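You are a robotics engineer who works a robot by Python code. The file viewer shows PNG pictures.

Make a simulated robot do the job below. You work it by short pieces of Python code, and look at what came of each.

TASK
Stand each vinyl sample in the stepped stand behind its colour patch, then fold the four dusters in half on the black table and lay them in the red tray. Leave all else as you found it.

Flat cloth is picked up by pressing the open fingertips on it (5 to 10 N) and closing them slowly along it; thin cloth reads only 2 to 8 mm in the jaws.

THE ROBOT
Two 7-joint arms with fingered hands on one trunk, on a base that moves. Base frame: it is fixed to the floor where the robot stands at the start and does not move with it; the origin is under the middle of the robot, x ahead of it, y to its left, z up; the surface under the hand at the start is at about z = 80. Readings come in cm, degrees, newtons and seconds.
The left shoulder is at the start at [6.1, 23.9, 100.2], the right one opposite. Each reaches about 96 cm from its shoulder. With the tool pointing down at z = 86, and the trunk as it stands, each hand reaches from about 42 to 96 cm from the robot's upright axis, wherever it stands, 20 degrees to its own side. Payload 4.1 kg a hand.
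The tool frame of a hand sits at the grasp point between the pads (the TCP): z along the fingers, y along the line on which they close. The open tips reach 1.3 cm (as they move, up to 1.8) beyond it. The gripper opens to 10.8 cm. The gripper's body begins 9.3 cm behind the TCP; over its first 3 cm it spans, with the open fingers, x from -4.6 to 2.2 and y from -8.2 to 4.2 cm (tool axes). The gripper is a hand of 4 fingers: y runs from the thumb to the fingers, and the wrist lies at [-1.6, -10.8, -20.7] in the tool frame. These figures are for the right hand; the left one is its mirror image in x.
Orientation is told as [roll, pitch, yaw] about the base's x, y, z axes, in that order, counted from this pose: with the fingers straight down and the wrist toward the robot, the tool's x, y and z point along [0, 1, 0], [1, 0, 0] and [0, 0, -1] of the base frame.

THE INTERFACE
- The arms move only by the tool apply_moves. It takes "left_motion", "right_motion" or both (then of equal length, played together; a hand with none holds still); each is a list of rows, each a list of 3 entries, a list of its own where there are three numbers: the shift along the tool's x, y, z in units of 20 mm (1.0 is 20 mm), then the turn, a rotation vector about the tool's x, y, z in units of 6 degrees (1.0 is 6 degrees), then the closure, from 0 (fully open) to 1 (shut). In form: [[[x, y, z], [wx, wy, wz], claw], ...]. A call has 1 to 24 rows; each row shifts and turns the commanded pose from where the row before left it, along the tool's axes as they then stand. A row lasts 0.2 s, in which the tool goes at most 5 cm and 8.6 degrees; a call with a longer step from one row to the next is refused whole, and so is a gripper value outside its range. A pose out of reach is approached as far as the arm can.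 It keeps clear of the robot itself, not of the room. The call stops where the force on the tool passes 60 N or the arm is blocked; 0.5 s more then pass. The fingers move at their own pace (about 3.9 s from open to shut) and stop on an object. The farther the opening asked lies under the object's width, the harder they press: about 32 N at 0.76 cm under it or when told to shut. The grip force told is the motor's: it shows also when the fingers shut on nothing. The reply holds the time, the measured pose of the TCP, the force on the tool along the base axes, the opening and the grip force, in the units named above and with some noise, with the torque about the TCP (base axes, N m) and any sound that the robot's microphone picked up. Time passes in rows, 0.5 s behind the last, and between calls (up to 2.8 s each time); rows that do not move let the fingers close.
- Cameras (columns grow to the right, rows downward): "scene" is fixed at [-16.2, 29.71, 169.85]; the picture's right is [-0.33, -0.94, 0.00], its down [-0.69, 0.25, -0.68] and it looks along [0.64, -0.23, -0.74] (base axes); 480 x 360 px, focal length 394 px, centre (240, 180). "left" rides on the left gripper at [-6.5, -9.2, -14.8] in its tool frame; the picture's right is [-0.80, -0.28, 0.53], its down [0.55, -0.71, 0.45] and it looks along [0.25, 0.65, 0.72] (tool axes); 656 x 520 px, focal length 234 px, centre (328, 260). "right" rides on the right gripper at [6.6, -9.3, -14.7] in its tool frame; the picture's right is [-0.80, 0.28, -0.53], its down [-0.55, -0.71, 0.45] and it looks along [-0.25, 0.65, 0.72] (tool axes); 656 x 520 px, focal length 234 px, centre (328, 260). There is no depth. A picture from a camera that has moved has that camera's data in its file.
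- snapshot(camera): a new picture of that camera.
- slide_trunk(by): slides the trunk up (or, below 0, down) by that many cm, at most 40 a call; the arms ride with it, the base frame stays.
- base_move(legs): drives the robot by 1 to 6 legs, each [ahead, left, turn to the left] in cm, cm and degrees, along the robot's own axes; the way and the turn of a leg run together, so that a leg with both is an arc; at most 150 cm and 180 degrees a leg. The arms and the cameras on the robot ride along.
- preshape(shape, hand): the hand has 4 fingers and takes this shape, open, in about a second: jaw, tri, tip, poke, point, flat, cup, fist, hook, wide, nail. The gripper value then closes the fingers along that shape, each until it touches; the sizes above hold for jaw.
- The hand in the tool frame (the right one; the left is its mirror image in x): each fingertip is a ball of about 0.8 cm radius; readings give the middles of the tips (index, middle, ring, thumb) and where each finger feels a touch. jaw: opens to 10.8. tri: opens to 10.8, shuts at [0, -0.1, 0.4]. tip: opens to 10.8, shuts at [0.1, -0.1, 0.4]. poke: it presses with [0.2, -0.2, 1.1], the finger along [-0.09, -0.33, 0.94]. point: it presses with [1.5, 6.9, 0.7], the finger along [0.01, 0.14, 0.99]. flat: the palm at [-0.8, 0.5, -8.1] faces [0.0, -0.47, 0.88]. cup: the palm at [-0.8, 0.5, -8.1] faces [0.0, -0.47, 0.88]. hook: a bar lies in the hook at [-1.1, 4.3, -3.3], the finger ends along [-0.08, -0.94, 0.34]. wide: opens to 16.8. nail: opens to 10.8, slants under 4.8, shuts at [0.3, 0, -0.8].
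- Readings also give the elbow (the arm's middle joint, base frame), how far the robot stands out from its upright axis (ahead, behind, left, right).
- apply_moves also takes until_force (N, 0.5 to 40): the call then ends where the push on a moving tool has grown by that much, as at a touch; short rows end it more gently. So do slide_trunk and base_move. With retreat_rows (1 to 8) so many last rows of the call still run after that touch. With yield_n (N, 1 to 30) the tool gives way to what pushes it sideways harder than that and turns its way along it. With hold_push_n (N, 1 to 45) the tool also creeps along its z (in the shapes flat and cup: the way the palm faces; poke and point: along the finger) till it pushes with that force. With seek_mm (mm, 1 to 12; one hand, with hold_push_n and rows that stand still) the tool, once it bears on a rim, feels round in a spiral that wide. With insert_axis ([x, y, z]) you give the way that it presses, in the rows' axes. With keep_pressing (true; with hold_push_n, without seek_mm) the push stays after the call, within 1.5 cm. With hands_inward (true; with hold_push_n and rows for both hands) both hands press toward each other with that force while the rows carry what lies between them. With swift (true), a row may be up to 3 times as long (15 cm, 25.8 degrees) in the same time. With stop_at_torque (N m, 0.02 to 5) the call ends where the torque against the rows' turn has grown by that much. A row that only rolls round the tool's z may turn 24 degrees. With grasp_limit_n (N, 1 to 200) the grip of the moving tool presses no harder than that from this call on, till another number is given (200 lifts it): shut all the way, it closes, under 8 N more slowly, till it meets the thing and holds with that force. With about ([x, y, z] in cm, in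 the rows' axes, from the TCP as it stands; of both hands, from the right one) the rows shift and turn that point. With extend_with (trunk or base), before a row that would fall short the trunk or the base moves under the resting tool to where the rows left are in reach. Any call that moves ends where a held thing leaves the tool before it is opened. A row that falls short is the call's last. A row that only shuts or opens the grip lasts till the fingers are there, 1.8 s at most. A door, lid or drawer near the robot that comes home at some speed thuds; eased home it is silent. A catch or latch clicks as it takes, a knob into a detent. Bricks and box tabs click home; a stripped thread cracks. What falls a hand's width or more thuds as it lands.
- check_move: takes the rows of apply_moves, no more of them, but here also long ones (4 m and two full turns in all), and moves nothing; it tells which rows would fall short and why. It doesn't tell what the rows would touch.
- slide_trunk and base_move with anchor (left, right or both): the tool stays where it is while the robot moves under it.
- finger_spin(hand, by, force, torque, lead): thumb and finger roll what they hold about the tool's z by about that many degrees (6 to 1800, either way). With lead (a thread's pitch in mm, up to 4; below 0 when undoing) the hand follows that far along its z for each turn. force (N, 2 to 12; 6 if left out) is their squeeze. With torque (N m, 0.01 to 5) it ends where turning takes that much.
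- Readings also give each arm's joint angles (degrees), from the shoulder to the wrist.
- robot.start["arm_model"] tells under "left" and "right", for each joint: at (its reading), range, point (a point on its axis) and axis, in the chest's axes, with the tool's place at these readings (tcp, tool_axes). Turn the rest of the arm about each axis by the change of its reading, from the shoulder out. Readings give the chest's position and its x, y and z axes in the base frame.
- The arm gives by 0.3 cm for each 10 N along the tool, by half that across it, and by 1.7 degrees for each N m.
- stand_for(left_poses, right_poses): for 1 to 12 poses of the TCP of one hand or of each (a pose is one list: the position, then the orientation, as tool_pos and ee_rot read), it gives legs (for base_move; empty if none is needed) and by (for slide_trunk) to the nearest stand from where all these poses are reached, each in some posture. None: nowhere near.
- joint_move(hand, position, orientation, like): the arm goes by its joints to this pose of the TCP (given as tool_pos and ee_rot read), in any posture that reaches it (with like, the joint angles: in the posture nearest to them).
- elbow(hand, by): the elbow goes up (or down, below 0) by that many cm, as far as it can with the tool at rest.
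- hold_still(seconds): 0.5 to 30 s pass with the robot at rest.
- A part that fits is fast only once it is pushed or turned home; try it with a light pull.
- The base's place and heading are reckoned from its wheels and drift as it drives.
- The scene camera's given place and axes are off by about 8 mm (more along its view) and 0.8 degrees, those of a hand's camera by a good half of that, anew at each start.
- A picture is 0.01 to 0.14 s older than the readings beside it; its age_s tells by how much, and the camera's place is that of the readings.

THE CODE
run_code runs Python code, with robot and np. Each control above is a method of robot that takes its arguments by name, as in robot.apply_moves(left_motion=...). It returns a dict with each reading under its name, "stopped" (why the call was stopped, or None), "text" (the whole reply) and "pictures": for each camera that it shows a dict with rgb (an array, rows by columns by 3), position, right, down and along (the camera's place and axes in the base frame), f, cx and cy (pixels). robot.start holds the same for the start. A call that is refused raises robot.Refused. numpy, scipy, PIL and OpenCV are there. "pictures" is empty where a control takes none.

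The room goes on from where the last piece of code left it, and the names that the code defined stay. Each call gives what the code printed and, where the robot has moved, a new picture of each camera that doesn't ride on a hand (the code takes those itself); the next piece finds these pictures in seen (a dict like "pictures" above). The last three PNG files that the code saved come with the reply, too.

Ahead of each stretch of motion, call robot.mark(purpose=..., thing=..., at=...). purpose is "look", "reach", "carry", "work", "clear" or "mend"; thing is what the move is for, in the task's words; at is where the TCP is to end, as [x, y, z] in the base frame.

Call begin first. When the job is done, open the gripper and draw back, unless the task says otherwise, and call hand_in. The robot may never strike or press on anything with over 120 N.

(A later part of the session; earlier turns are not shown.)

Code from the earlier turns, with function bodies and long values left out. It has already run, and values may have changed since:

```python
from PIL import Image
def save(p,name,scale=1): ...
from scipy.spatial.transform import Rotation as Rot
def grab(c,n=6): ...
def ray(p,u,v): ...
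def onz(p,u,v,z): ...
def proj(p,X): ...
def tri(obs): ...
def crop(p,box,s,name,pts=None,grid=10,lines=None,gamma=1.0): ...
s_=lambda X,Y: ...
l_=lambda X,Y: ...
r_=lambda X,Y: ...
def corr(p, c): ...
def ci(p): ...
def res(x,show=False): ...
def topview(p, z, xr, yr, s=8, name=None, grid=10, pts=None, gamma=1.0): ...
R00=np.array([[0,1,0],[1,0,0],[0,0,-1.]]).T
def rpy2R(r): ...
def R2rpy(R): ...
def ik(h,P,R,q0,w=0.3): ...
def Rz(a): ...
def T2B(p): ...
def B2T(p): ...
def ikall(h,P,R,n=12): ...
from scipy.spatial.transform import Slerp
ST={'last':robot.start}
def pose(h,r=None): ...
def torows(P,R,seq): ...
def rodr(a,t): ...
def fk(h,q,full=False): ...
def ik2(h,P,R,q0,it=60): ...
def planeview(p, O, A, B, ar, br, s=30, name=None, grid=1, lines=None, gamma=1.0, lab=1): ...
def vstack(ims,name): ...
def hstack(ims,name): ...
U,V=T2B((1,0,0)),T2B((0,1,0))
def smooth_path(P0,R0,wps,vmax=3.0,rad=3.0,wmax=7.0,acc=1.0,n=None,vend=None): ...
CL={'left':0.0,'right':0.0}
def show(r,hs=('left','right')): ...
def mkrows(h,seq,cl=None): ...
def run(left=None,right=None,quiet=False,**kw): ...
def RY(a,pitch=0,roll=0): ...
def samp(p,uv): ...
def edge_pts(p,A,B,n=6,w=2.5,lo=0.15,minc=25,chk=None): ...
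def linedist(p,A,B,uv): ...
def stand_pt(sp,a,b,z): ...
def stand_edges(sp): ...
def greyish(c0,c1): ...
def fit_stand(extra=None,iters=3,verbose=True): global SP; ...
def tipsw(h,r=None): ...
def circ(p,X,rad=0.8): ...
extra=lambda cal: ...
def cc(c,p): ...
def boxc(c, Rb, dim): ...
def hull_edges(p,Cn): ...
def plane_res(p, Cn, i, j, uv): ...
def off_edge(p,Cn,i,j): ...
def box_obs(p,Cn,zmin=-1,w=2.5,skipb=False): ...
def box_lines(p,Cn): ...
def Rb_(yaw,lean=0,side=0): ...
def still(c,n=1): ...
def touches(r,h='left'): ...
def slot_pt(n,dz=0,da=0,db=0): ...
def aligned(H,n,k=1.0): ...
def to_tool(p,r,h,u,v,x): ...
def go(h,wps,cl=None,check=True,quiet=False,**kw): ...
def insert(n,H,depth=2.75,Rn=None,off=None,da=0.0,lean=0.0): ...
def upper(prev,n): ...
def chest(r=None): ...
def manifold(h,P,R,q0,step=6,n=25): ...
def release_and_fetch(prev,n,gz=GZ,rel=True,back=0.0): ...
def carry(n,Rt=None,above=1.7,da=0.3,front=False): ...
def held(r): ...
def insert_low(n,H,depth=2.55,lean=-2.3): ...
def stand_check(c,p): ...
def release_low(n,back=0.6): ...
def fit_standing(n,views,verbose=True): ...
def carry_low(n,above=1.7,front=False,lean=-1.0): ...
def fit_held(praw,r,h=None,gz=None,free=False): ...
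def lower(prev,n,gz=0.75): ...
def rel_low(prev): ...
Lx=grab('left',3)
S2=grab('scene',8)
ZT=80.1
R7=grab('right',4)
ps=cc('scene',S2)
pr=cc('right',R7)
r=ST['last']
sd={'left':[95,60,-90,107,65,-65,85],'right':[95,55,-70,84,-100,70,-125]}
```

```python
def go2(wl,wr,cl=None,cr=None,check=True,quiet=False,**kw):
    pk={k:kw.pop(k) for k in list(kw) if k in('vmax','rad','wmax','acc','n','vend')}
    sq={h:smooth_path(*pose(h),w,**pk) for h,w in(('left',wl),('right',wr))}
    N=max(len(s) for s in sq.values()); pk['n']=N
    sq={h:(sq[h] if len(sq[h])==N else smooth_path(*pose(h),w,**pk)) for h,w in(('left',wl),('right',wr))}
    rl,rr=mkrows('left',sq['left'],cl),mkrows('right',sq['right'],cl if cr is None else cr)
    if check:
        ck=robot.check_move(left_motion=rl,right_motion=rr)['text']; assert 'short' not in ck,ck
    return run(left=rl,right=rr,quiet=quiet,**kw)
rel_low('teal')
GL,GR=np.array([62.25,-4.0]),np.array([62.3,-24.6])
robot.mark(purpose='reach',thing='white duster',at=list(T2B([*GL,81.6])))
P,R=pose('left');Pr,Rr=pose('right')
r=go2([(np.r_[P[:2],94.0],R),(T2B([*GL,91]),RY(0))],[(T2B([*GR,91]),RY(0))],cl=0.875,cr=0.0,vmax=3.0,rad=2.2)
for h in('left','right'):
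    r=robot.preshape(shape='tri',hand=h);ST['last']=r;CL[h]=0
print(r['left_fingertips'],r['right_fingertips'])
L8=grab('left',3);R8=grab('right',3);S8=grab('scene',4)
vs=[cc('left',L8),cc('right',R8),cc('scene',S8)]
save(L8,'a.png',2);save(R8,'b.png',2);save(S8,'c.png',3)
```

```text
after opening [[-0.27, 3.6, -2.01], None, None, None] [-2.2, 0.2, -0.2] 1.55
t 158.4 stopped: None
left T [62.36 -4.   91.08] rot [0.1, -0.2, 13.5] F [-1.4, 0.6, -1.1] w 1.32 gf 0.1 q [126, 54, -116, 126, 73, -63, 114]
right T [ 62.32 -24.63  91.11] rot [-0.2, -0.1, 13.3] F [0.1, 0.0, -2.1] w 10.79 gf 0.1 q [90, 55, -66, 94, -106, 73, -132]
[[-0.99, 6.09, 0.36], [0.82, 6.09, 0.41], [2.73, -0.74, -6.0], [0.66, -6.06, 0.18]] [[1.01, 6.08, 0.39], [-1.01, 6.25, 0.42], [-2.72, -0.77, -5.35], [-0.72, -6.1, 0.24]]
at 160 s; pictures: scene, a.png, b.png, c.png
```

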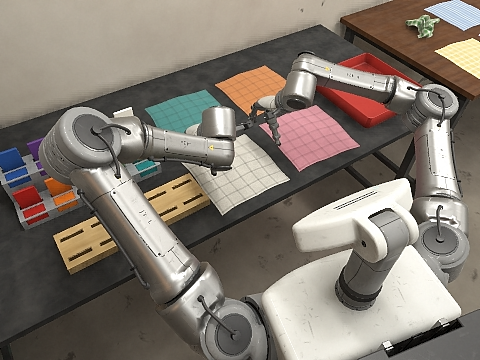

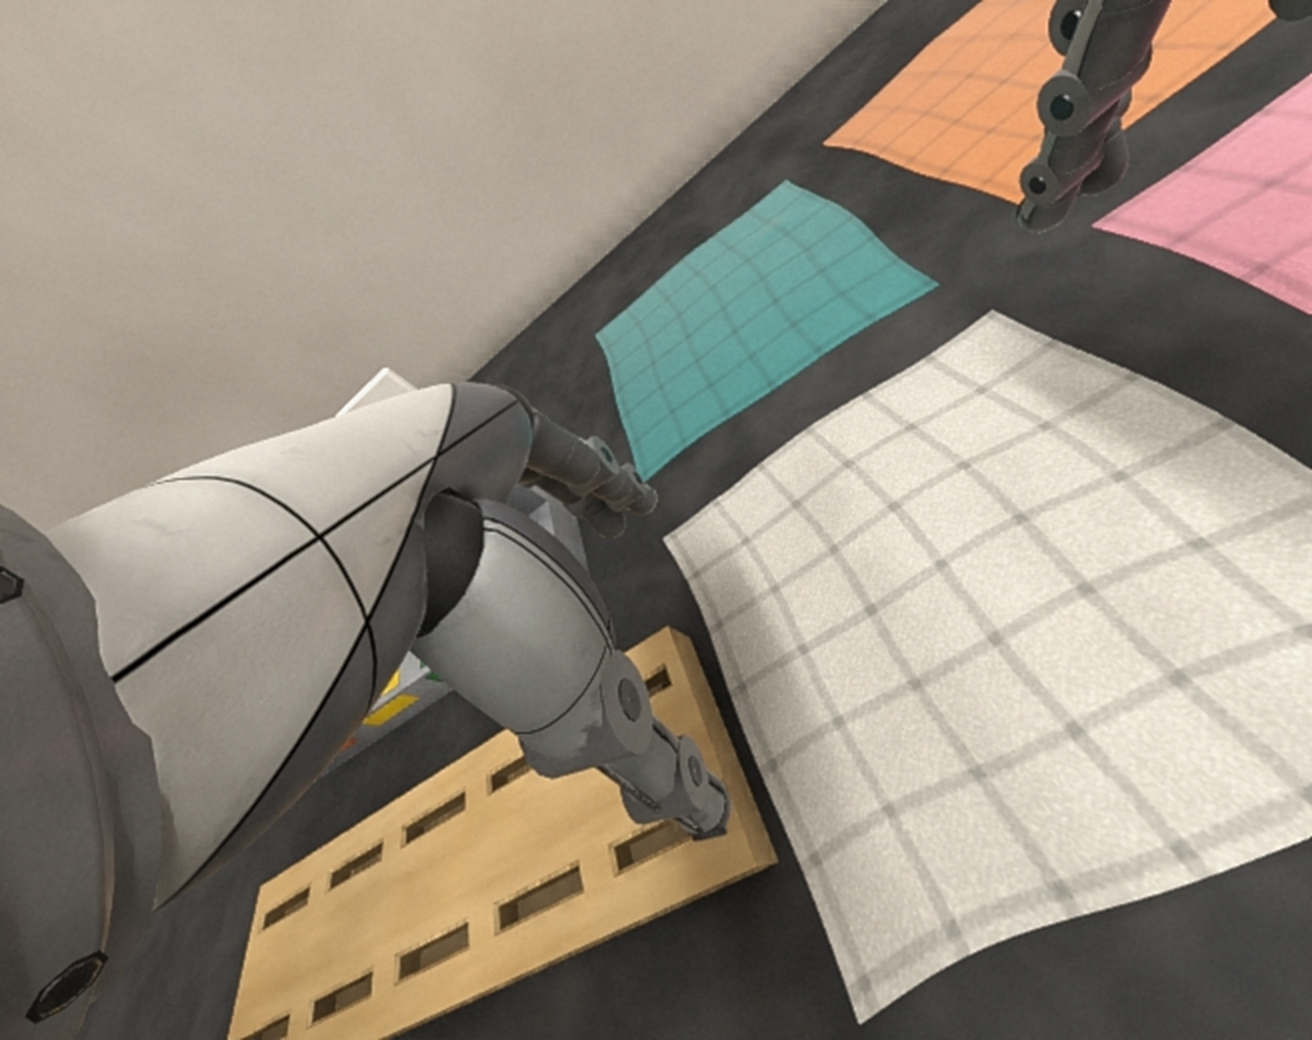

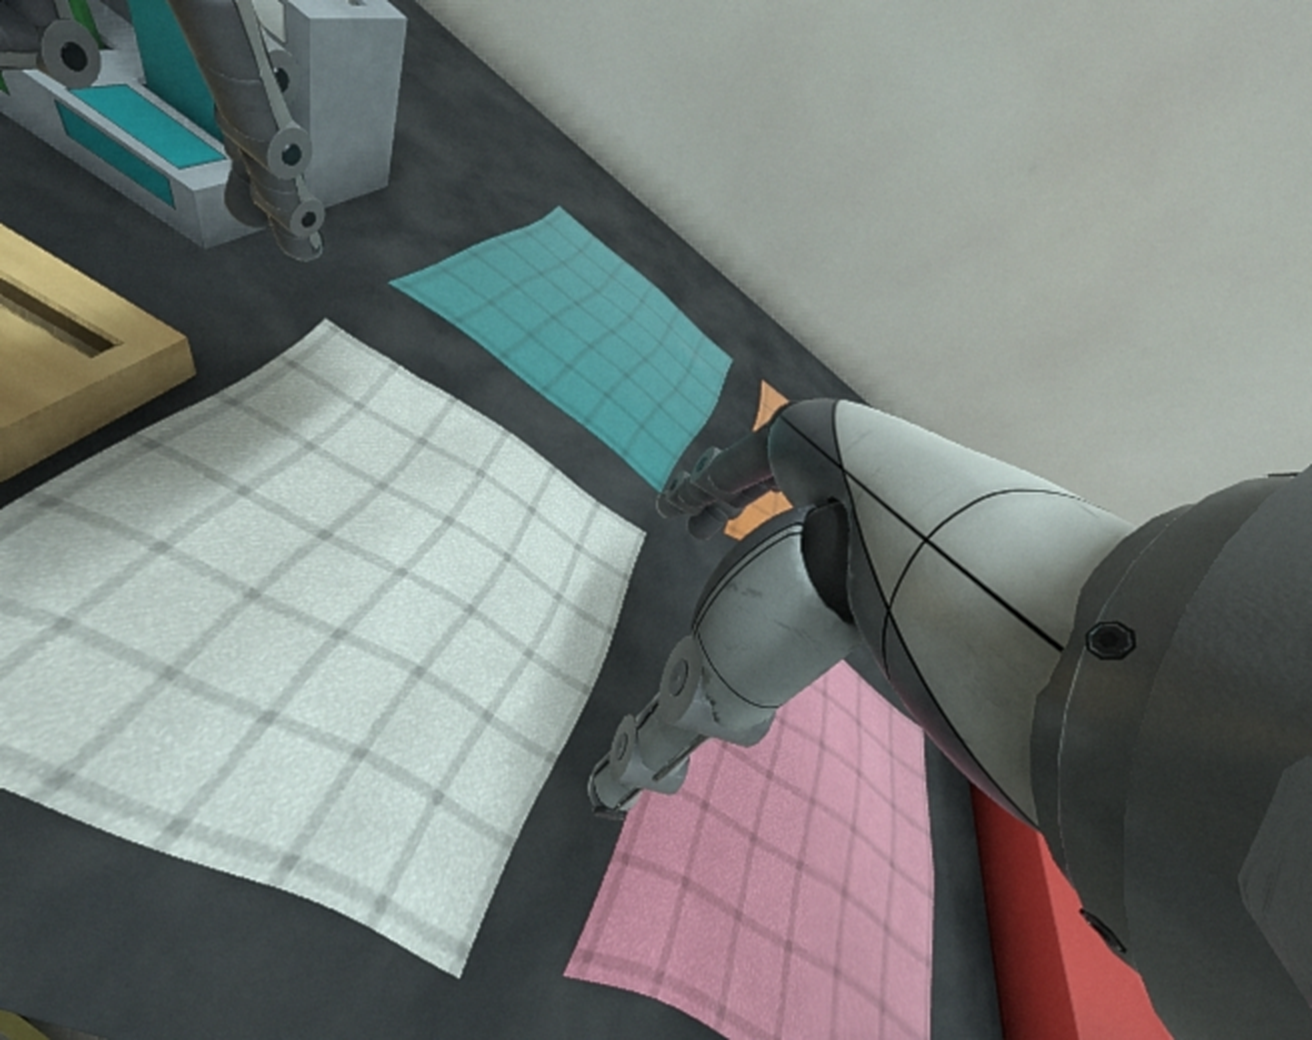

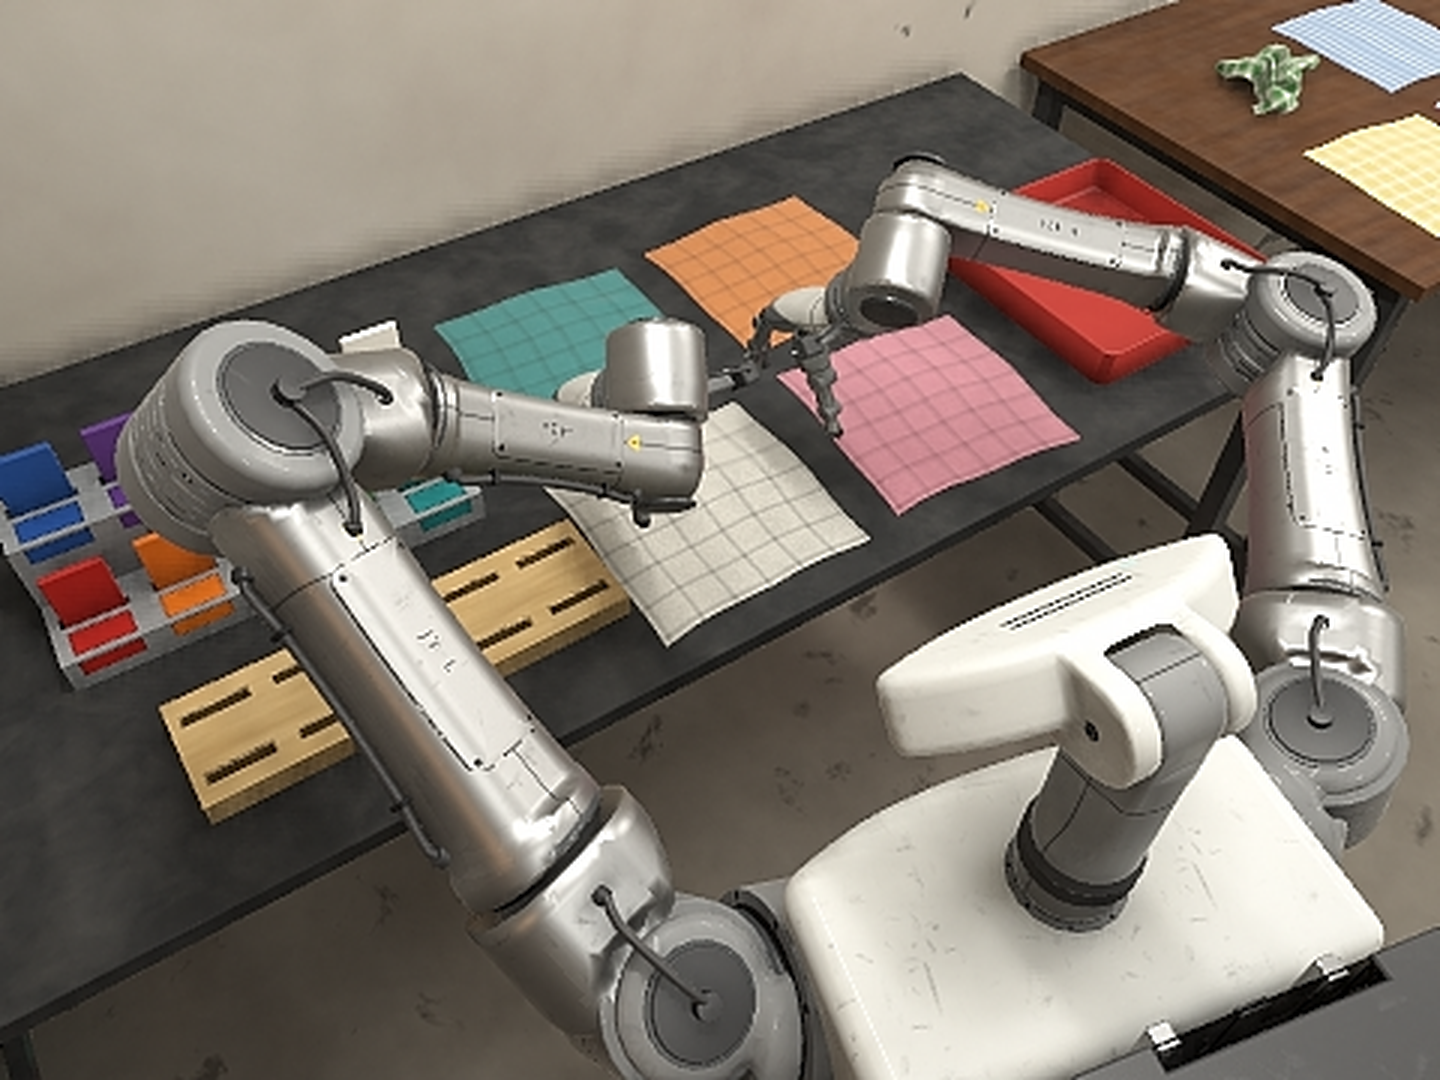

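```python
hstack([planeview(p,(0,0,ZT+.2),U,V,(46,78),(-30,2),23,grid=2) for p in vs[:2]],'a.png')
for nm,a,b in [('FL',(664,539),(326,319)),('FR',(993,311),(646,535))]:
    X,e=tri([(vs[0],a[0]/2,a[1]/2),(vs[1],b[0]/2,b[1]/2)]);print(nm,np.round(B2T(X),2),e)
print('NL',B2T(onz(vs[0],861/2,1024/2,80.3)),'NR',B2T(onz(vs[1],461/2,977/2,80.3)))
```

```text
FL [74.15 -1.75 80.66] [array([-0.1, -0.1]), array([-0.1,  0.1])]
FR [ 75.03 -26.58  79.78] [array([0.3, 0.3]), array([ 0.2, -0.3])]
NL [49.42893785 -1.65774487 80.3       ] NR [ 49.58786882 -26.33735672  80.3       ]
at 160 s; pictures: a.png
```

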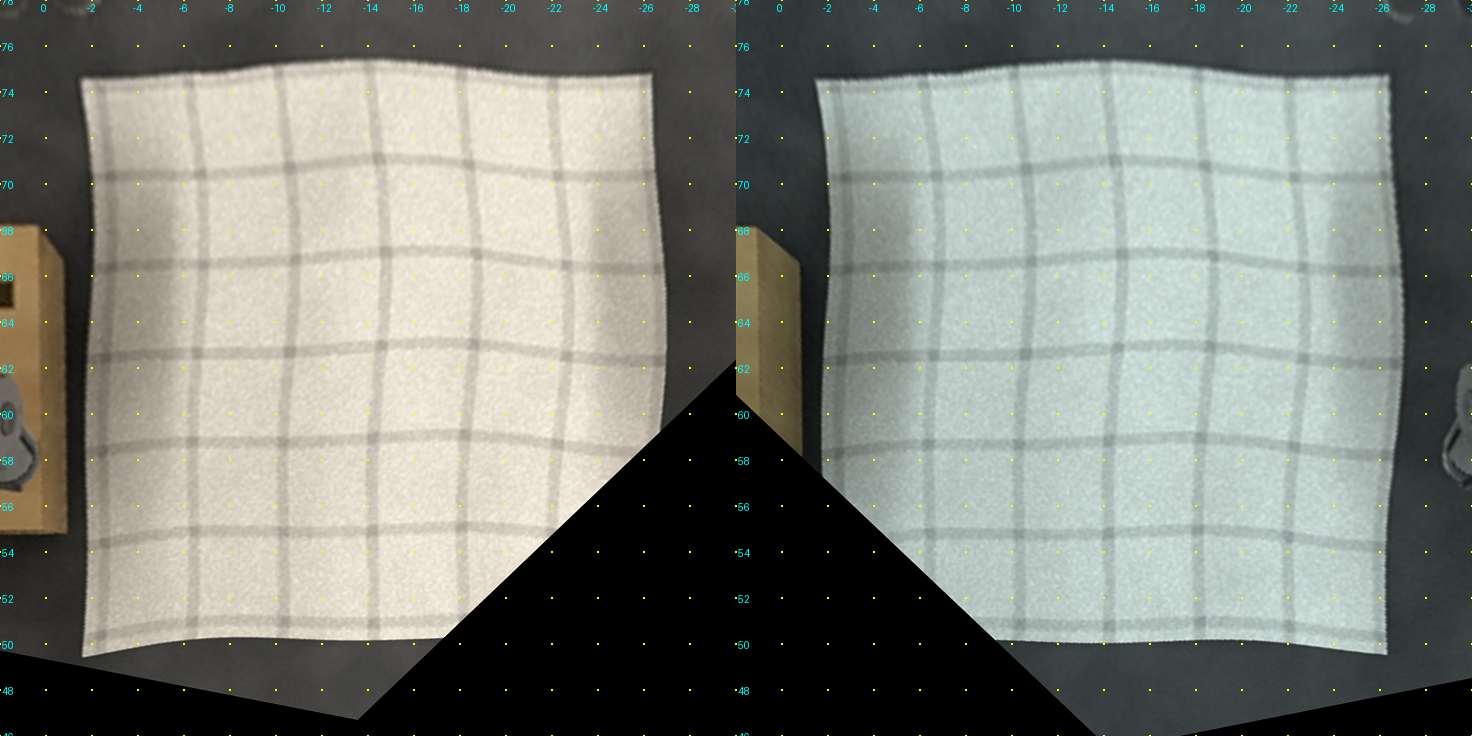

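```python
C0=0.60
GL,GR=np.array([62.3,-4.2]),np.array([62.25,-24.4])
r=go2([(T2B([*GL,82.3]),RY(0))],[(T2B([*GR,82.3]),RY(0))],cl=C0,n=11,vmax=1.0)
def pinch_rows(c0=C0,n0=6):
    rows=still(c0,n0)
    for c in np.arange(c0+0.035,0.885,0.035): rows+=still(c)
    return rows+still(1.0,3)
rows=pinch_rows();print(len(rows))
r=run(left=rows,right=rows,hold_push_n=8,grasp_limit_n=200)
print(r['left_fingertips'],r['right_fingertips'])
def look(n=2,sc=2):
    global VL,VR,VS
    VL,VR,VS=cc('left',grab('left',n)),cc('right',grab('right',n)),cc('scene',grab('scene',n+2))
    hstack([Image.fromarray(VL['rgb'].astype(np.uint8)).crop((226,0,656,520)).resize((430*sc,520*sc),Image.LANCZOS),Image.fromarray(VR['rgb'].astype(np.uint8)).crop((0,0,430,520)).resize((430*sc,520*sc),Image.LANCZOS)],'a.png')
look()
```

```text
t 163.1 stopped: None
left T [62.29 -4.18 82.28] rot [0.1, 0.1, 13.1] F [-0.8, 1.1, -0.4] w 4.42 gf 0.1 q [116, 50, -119, 126, 59, -62, 123]
right T [ 62.15 -24.35  82.19] rot [0.1, 0.4, 13.3] F [-0.4, -0.3, -2.3] w 4.36 gf 0.0 q [83, 53, -69, 97, -114, 68, -127]
17
t 165.7 stopped: stopped in row 9 (left hand): the held thing left the tool; the commanded pose is now the measured one
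left T [62.29 -4.21 81.31] rot [-0.1, -0.5, 13.0] F [-1.3, -1.7, 3.7] w 3.0 gf 0.1 q [114, 50, -120, 126, 57, -63, 124]
right T [ 62.26 -24.24  81.35] rot [0.2, -0.5, 13.3] F [-0.7, 0.7, 5.6] w 2.81 gf 0.1 q [82, 53, -69, 97, -115, 67, -127]
  | left_mean force: [1.5, -0.04, 3.99]
  | right_mean force: [0.14, -0.07, 4.3]
  | stopped in row 9 (left hand): the held thing left the tool; the commanded pose is now the measured one
[[-0.94, 2.09, 0.45], [0.98, 2.37, 0.44], [2.64, -0.72, -6.0], [0.12, -2.38, 0.28]] [[0.95, 2.28, 0.52], [-0.92, 2.25, 0.47], [-2.66, -0.76, -5.97], [-0.21, -2.52, 0.26]]
at 166 s; pictures: scene, a.png
```

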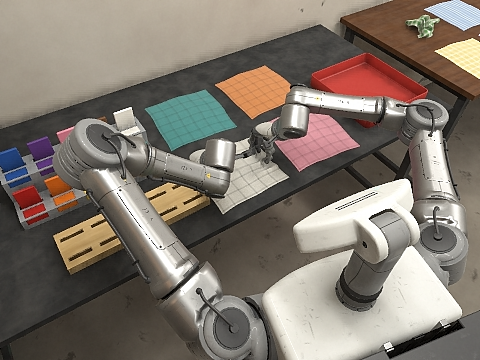

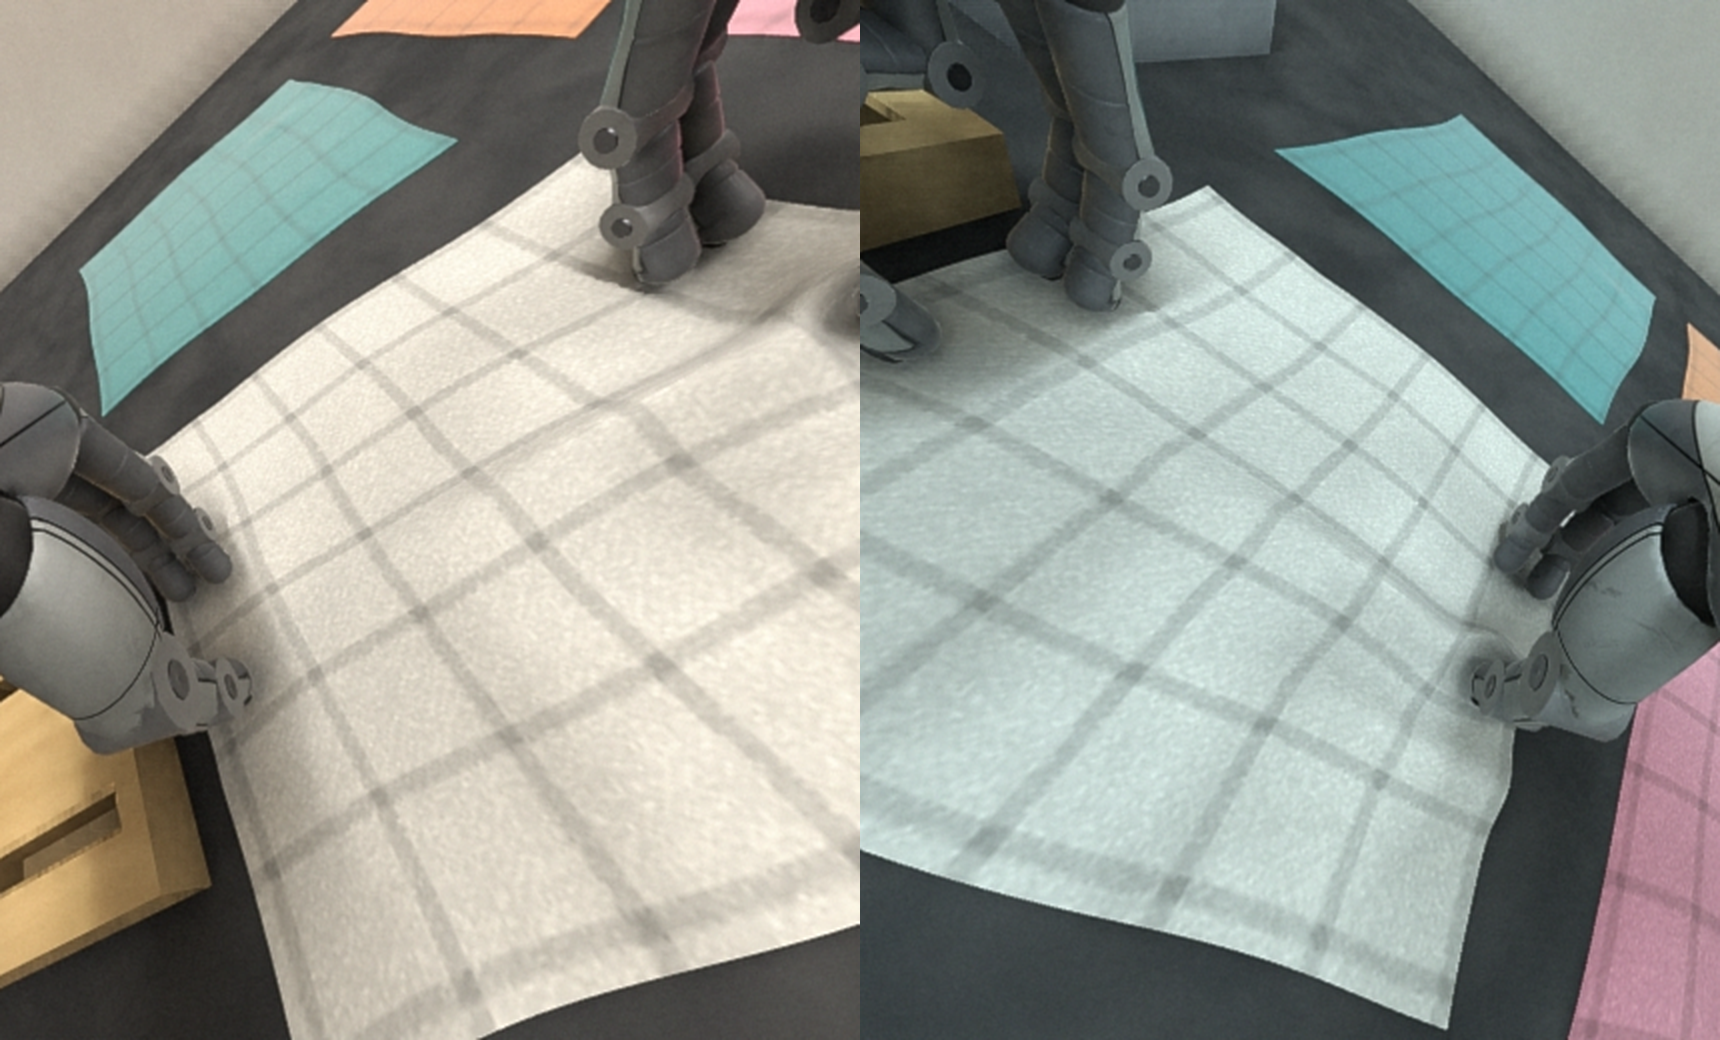

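```python
print(r['text'])
hstack([planeview(p,(0,0,ZT+.2),U,V,(46,78),(-30,2),23,grid=2) for p in (VL,VR)],'a.png')
Lx=grab('left',4);Rx=grab('right',4)
hstack([Image.fromarray(Lx['rgb'].astype(np.uint8)).crop((456,0,656,220)).resize((800,880),Image.BICUBIC),Image.fromarray(Rx['rgb'].astype(np.uint8)).crop((0,0,200,220)).resize((800,880),Image.BICUBIC)],'b.png')
```

```text
time_s: 165.7
left_tool_pos: [61.59, 10.23, 81.31]
left_ee_rot: [-0.1, -0.5, 13.0]
left_wrist_force: [-1.3, -1.7, 3.7]
left_mean force: [1.5, -0.04, 3.99]
left_wrist_torque: [0.15, 0.06, 0.14]
left_grip_width: 3.0
left_grip_force: 0.1
left_shape: tri
left_fingertips: [[-0.94, 2.09, 0.45], [0.98, 2.37, 0.44], [2.64, -0.72, -6.0], [0.12, -2.38, 0.28]]
left_joint angles: [114.4, 49.8, -119.5, 126.3, 56.9, -63.0, 124.0]
left_elbow: [40.3, 36.8, 120.2]
right_tool_pos: [66.17, -9.27, 81.35]
right_ee_rot: [0.2, -0.5, 13.3]
right_wrist_force: [-0.7, 0.7, 5.6]
right_mean force: [0.14, -0.07, 4.3]
right_wrist_torque: [-0.02, -0.16, -0.2]
right_grip_width: 2.81
right_grip_force: 0.1
right_shape: tri
right_fingertips: [[0.95, 2.28, 0.52], [-0.92, 2.25, 0.47], [-2.66, -0.76, -5.97], [-0.21, -2.52, 0.26]]
right_joint angles: [81.9, 53.0, -69.3, 97.3, -115.4, 67.0, -126.6]
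right_elbow: [41.7, -43.6, 104.2]
left joints allow a turn about the tool's z of: [70.0, -70.0]
right joints allow a turn about the tool's z of: [340.0, -30.0]
trunk travel left (down, up): [-50.5, 43.5]
robot x, y, heading: [0.15, -0.29, -0.0]
stands out: [73.0, 29.0, 45.0, 50.0]
chest position: [0.28, -0.04, 99.86]
chest axes: [[1.0, -0.0003, -0.0028], [0.0003, 1.0, 0.0004], [0.0028, -0.0004, 1.0]]
stopped in row 9 (left hand): the held thing left the tool; the commanded pose is now the measured one
at 166 s; pictures: a.png, b.png
```

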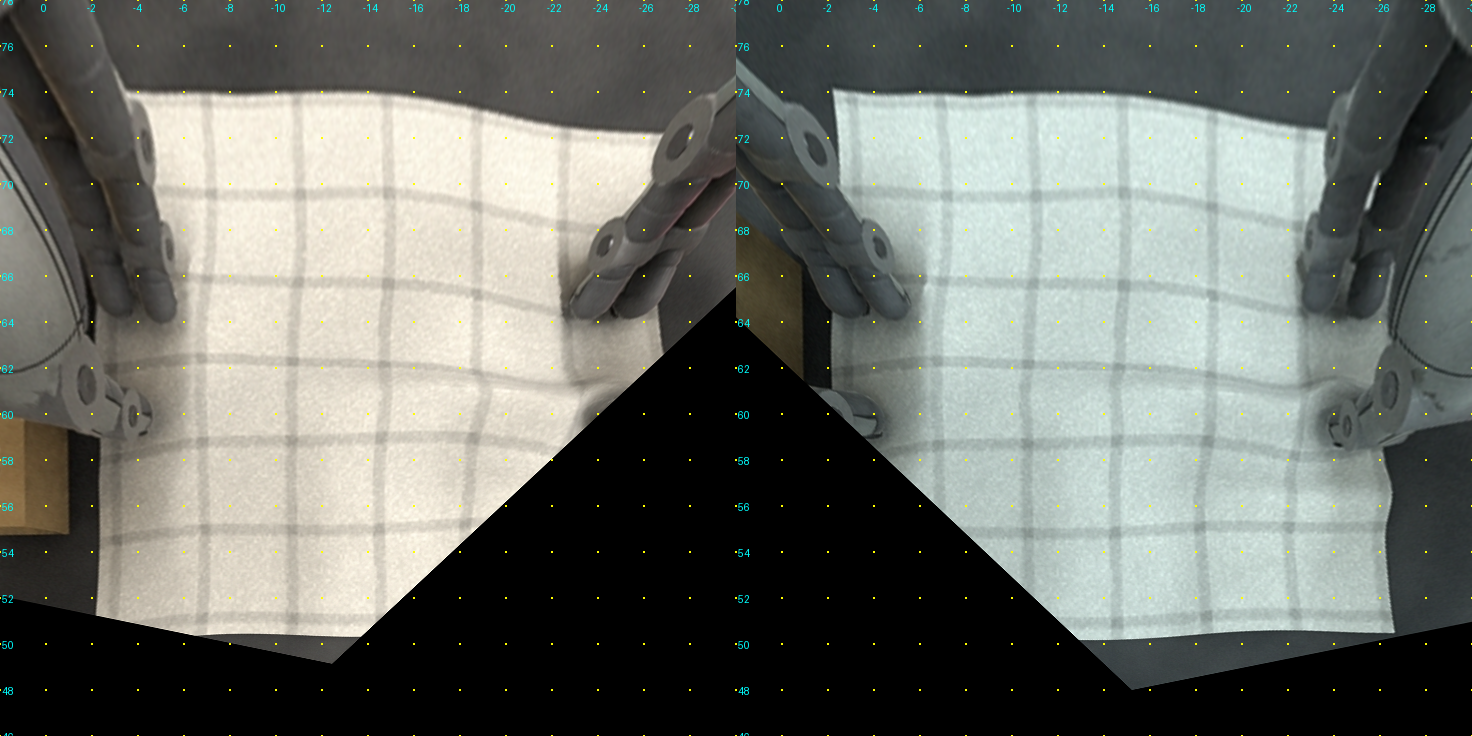

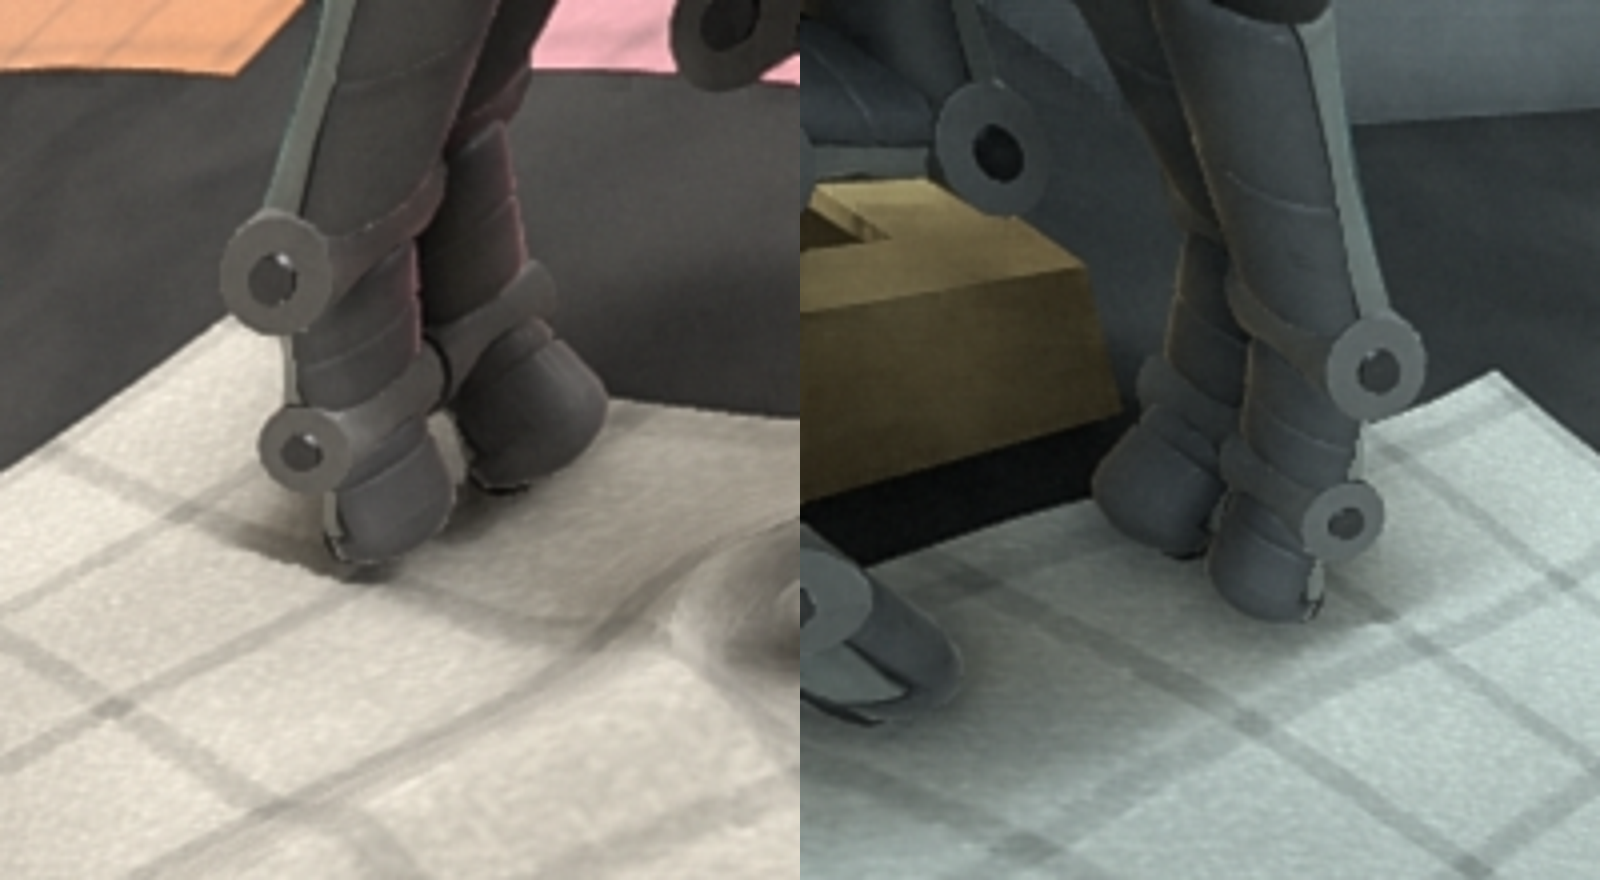

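```python
rows=still(0.73,2)
for c in (0.77,0.805,0.84,0.875): rows+=still(c)
rows+=still(1.0,3)
r=run(left=rows,right=rows,hold_push_n=8)
print(r['left_fingertips'],r['right_fingertips'])
look()
hstack([planeview(p,(0,0,ZT+.2),U,V,(46,78),(-30,2),23,grid=2) for p in (VL,VR)],'b.png')
```

```text
t 167.4 stopped: stopped in row 1 (left hand): the held thing left the tool; the commanded pose is now the measured one
left T [62.46 -4.25 81.28] rot [-0.1, -0.7, 13.1] F [-2.6, 0.6, 5.6] w 2.84 gf 0.1 q [114, 50, -119, 126, 57, -63, 124]
right T [ 62.43 -24.29  81.18] rot [0.3, -0.6, 13.2] F [-0.2, -1.3, 0.1] w 1.19 gf 6.5 q [82, 53, -69, 97, -116, 67, -126]
  | stopped in row 1 (left hand): the held thing left the tool; the commanded pose is now the measured one
[[-0.94, 2.09, 0.45], [0.91, 2.16, 0.35], [2.64, -0.72, -6.0], [0.16, -2.04, 0.23]] [[0.94, 0.87, 0.26], [-0.98, 0.88, 0.22], [-2.68, -0.63, -6.98], [0.15, -0.73, 0.02]]
at 168 s; pictures: scene, a.png, b.png
```

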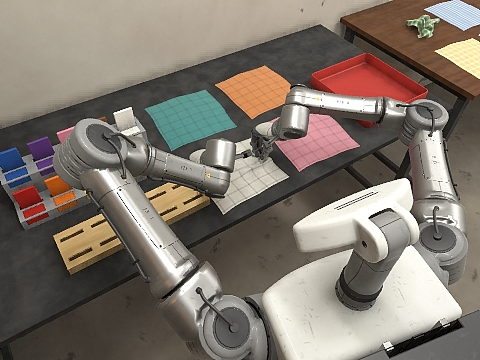

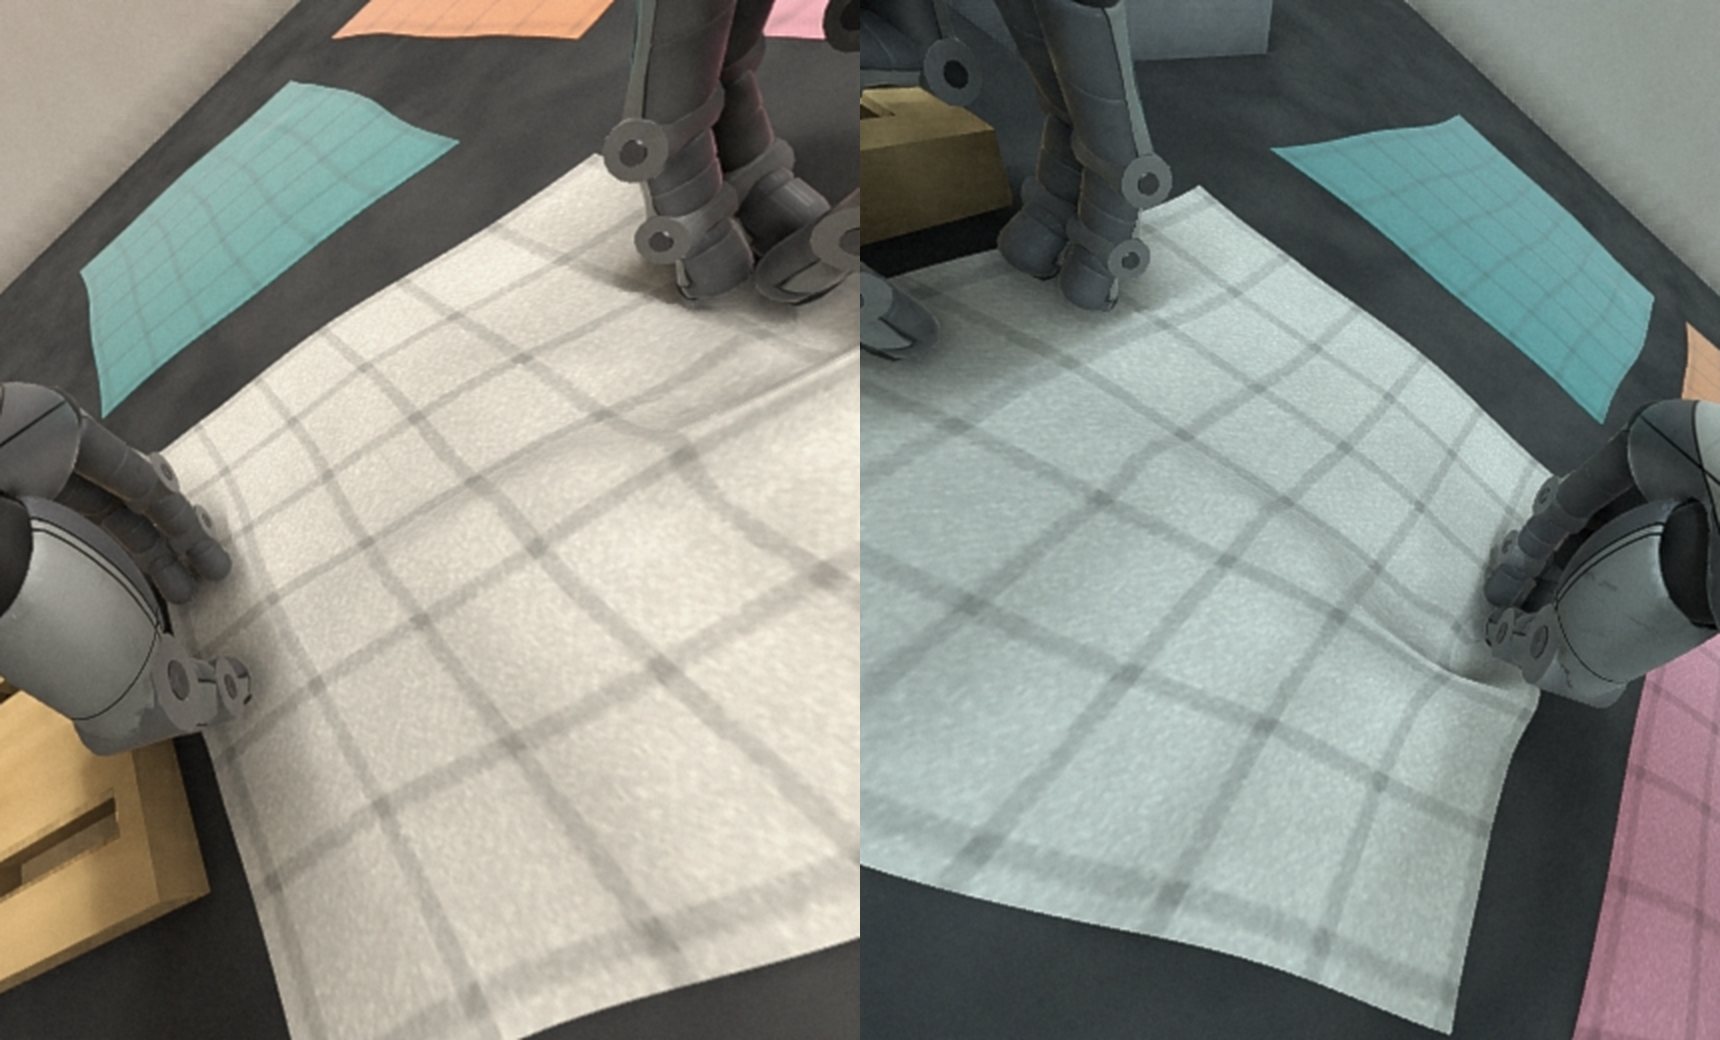

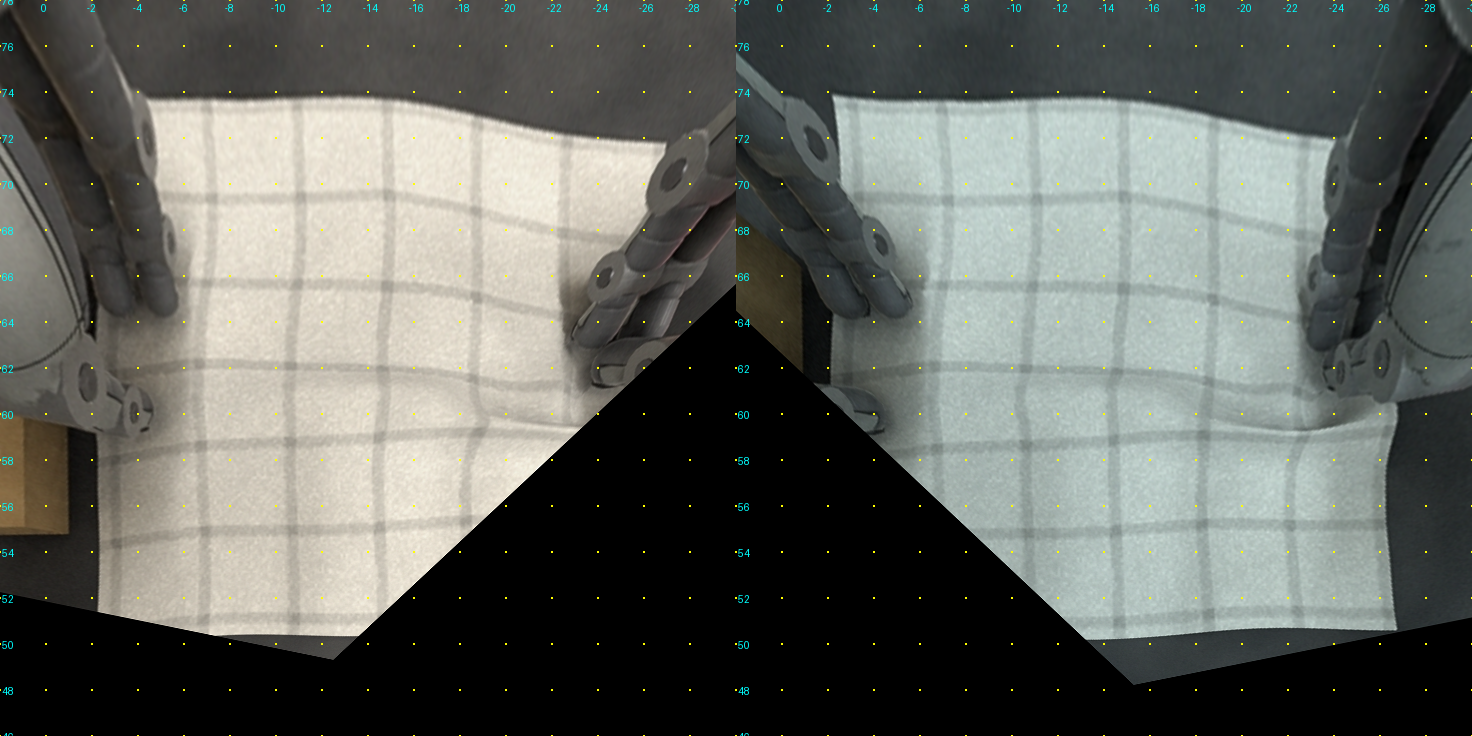

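```python
C0=0.36
GL,GR=np.array([62.05,-4.7]),np.array([61.3,-24.1])
robot.mark(purpose='mend',thing='white duster',at=list(T2B([*GL,81.3])))
Rp=RY(0,-1.6)
P,R=pose('left');Pr,Rr=pose('right')
def lerp_path(P,R,P1,R1,hs):
    sl=Slerp([0,1],Rot.from_matrix([R,R1])); out=[]
    for f,z in hs:
        p=P+(P1-P)*f; p[2]=z; out.append((p,sl(f).as_matrix()))
    return out
hs=[(0,82.1),(.1,83.0),(.3,83.5),(.5,83.6),(.7,83.6),(.9,83.6),(1,83.6),(1,83.6),(1,83.5),(1,83.4),(1,83.1),(1,82.7),(1,82.3),(1,82.0)]
cl=[0.73]+[C0]*13
r=run(left=mkrows('left',lerp_path(P,R,T2B([*GL,0]),Rp,hs),cl),right=mkrows('right',lerp_path(Pr,Rr,T2B([*GR,0]),Rp,hs),cl))
print(r['left_fingertips'],r['right_fingertips'])
F0={h:r[h+'_wrist_force'][2] for h in('left','right')}
look()
hstack([planeview(p,(0,0,ZT+.2),U,V,(46,78),(-30,2),23,grid=2) for p in (VL,VR)],'b.png')
```

```text
t 171.6 stopped: None
left T [62.17 -4.59 81.71] rot [0.1, -1.2, 13.1] F [-2.1, -0.6, -0.9] w 6.86 gf 0.1 q [115, 49, -119, 127, 57, -64, 125]
right T [ 61.3  -24.06  81.84] rot [-0.1, -1.3, 13.3] F [-0.6, -0.4, -1.8] w 6.77 gf 0.0 q [82, 54, -69, 100, -116, 68, -124]
[[-0.85, 4.19, 0.31], [0.84, 4.15, 0.34], [2.64, -0.72, -6.0], [0.5, -4.17, 0.33]] [[1.01, 4.2, 0.46], [-0.91, 4.27, 0.3], [-2.66, -0.65, -6.01], [-0.54, -4.2, 0.27]]
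at 172 s; pictures: scene, a.png, b.png
```

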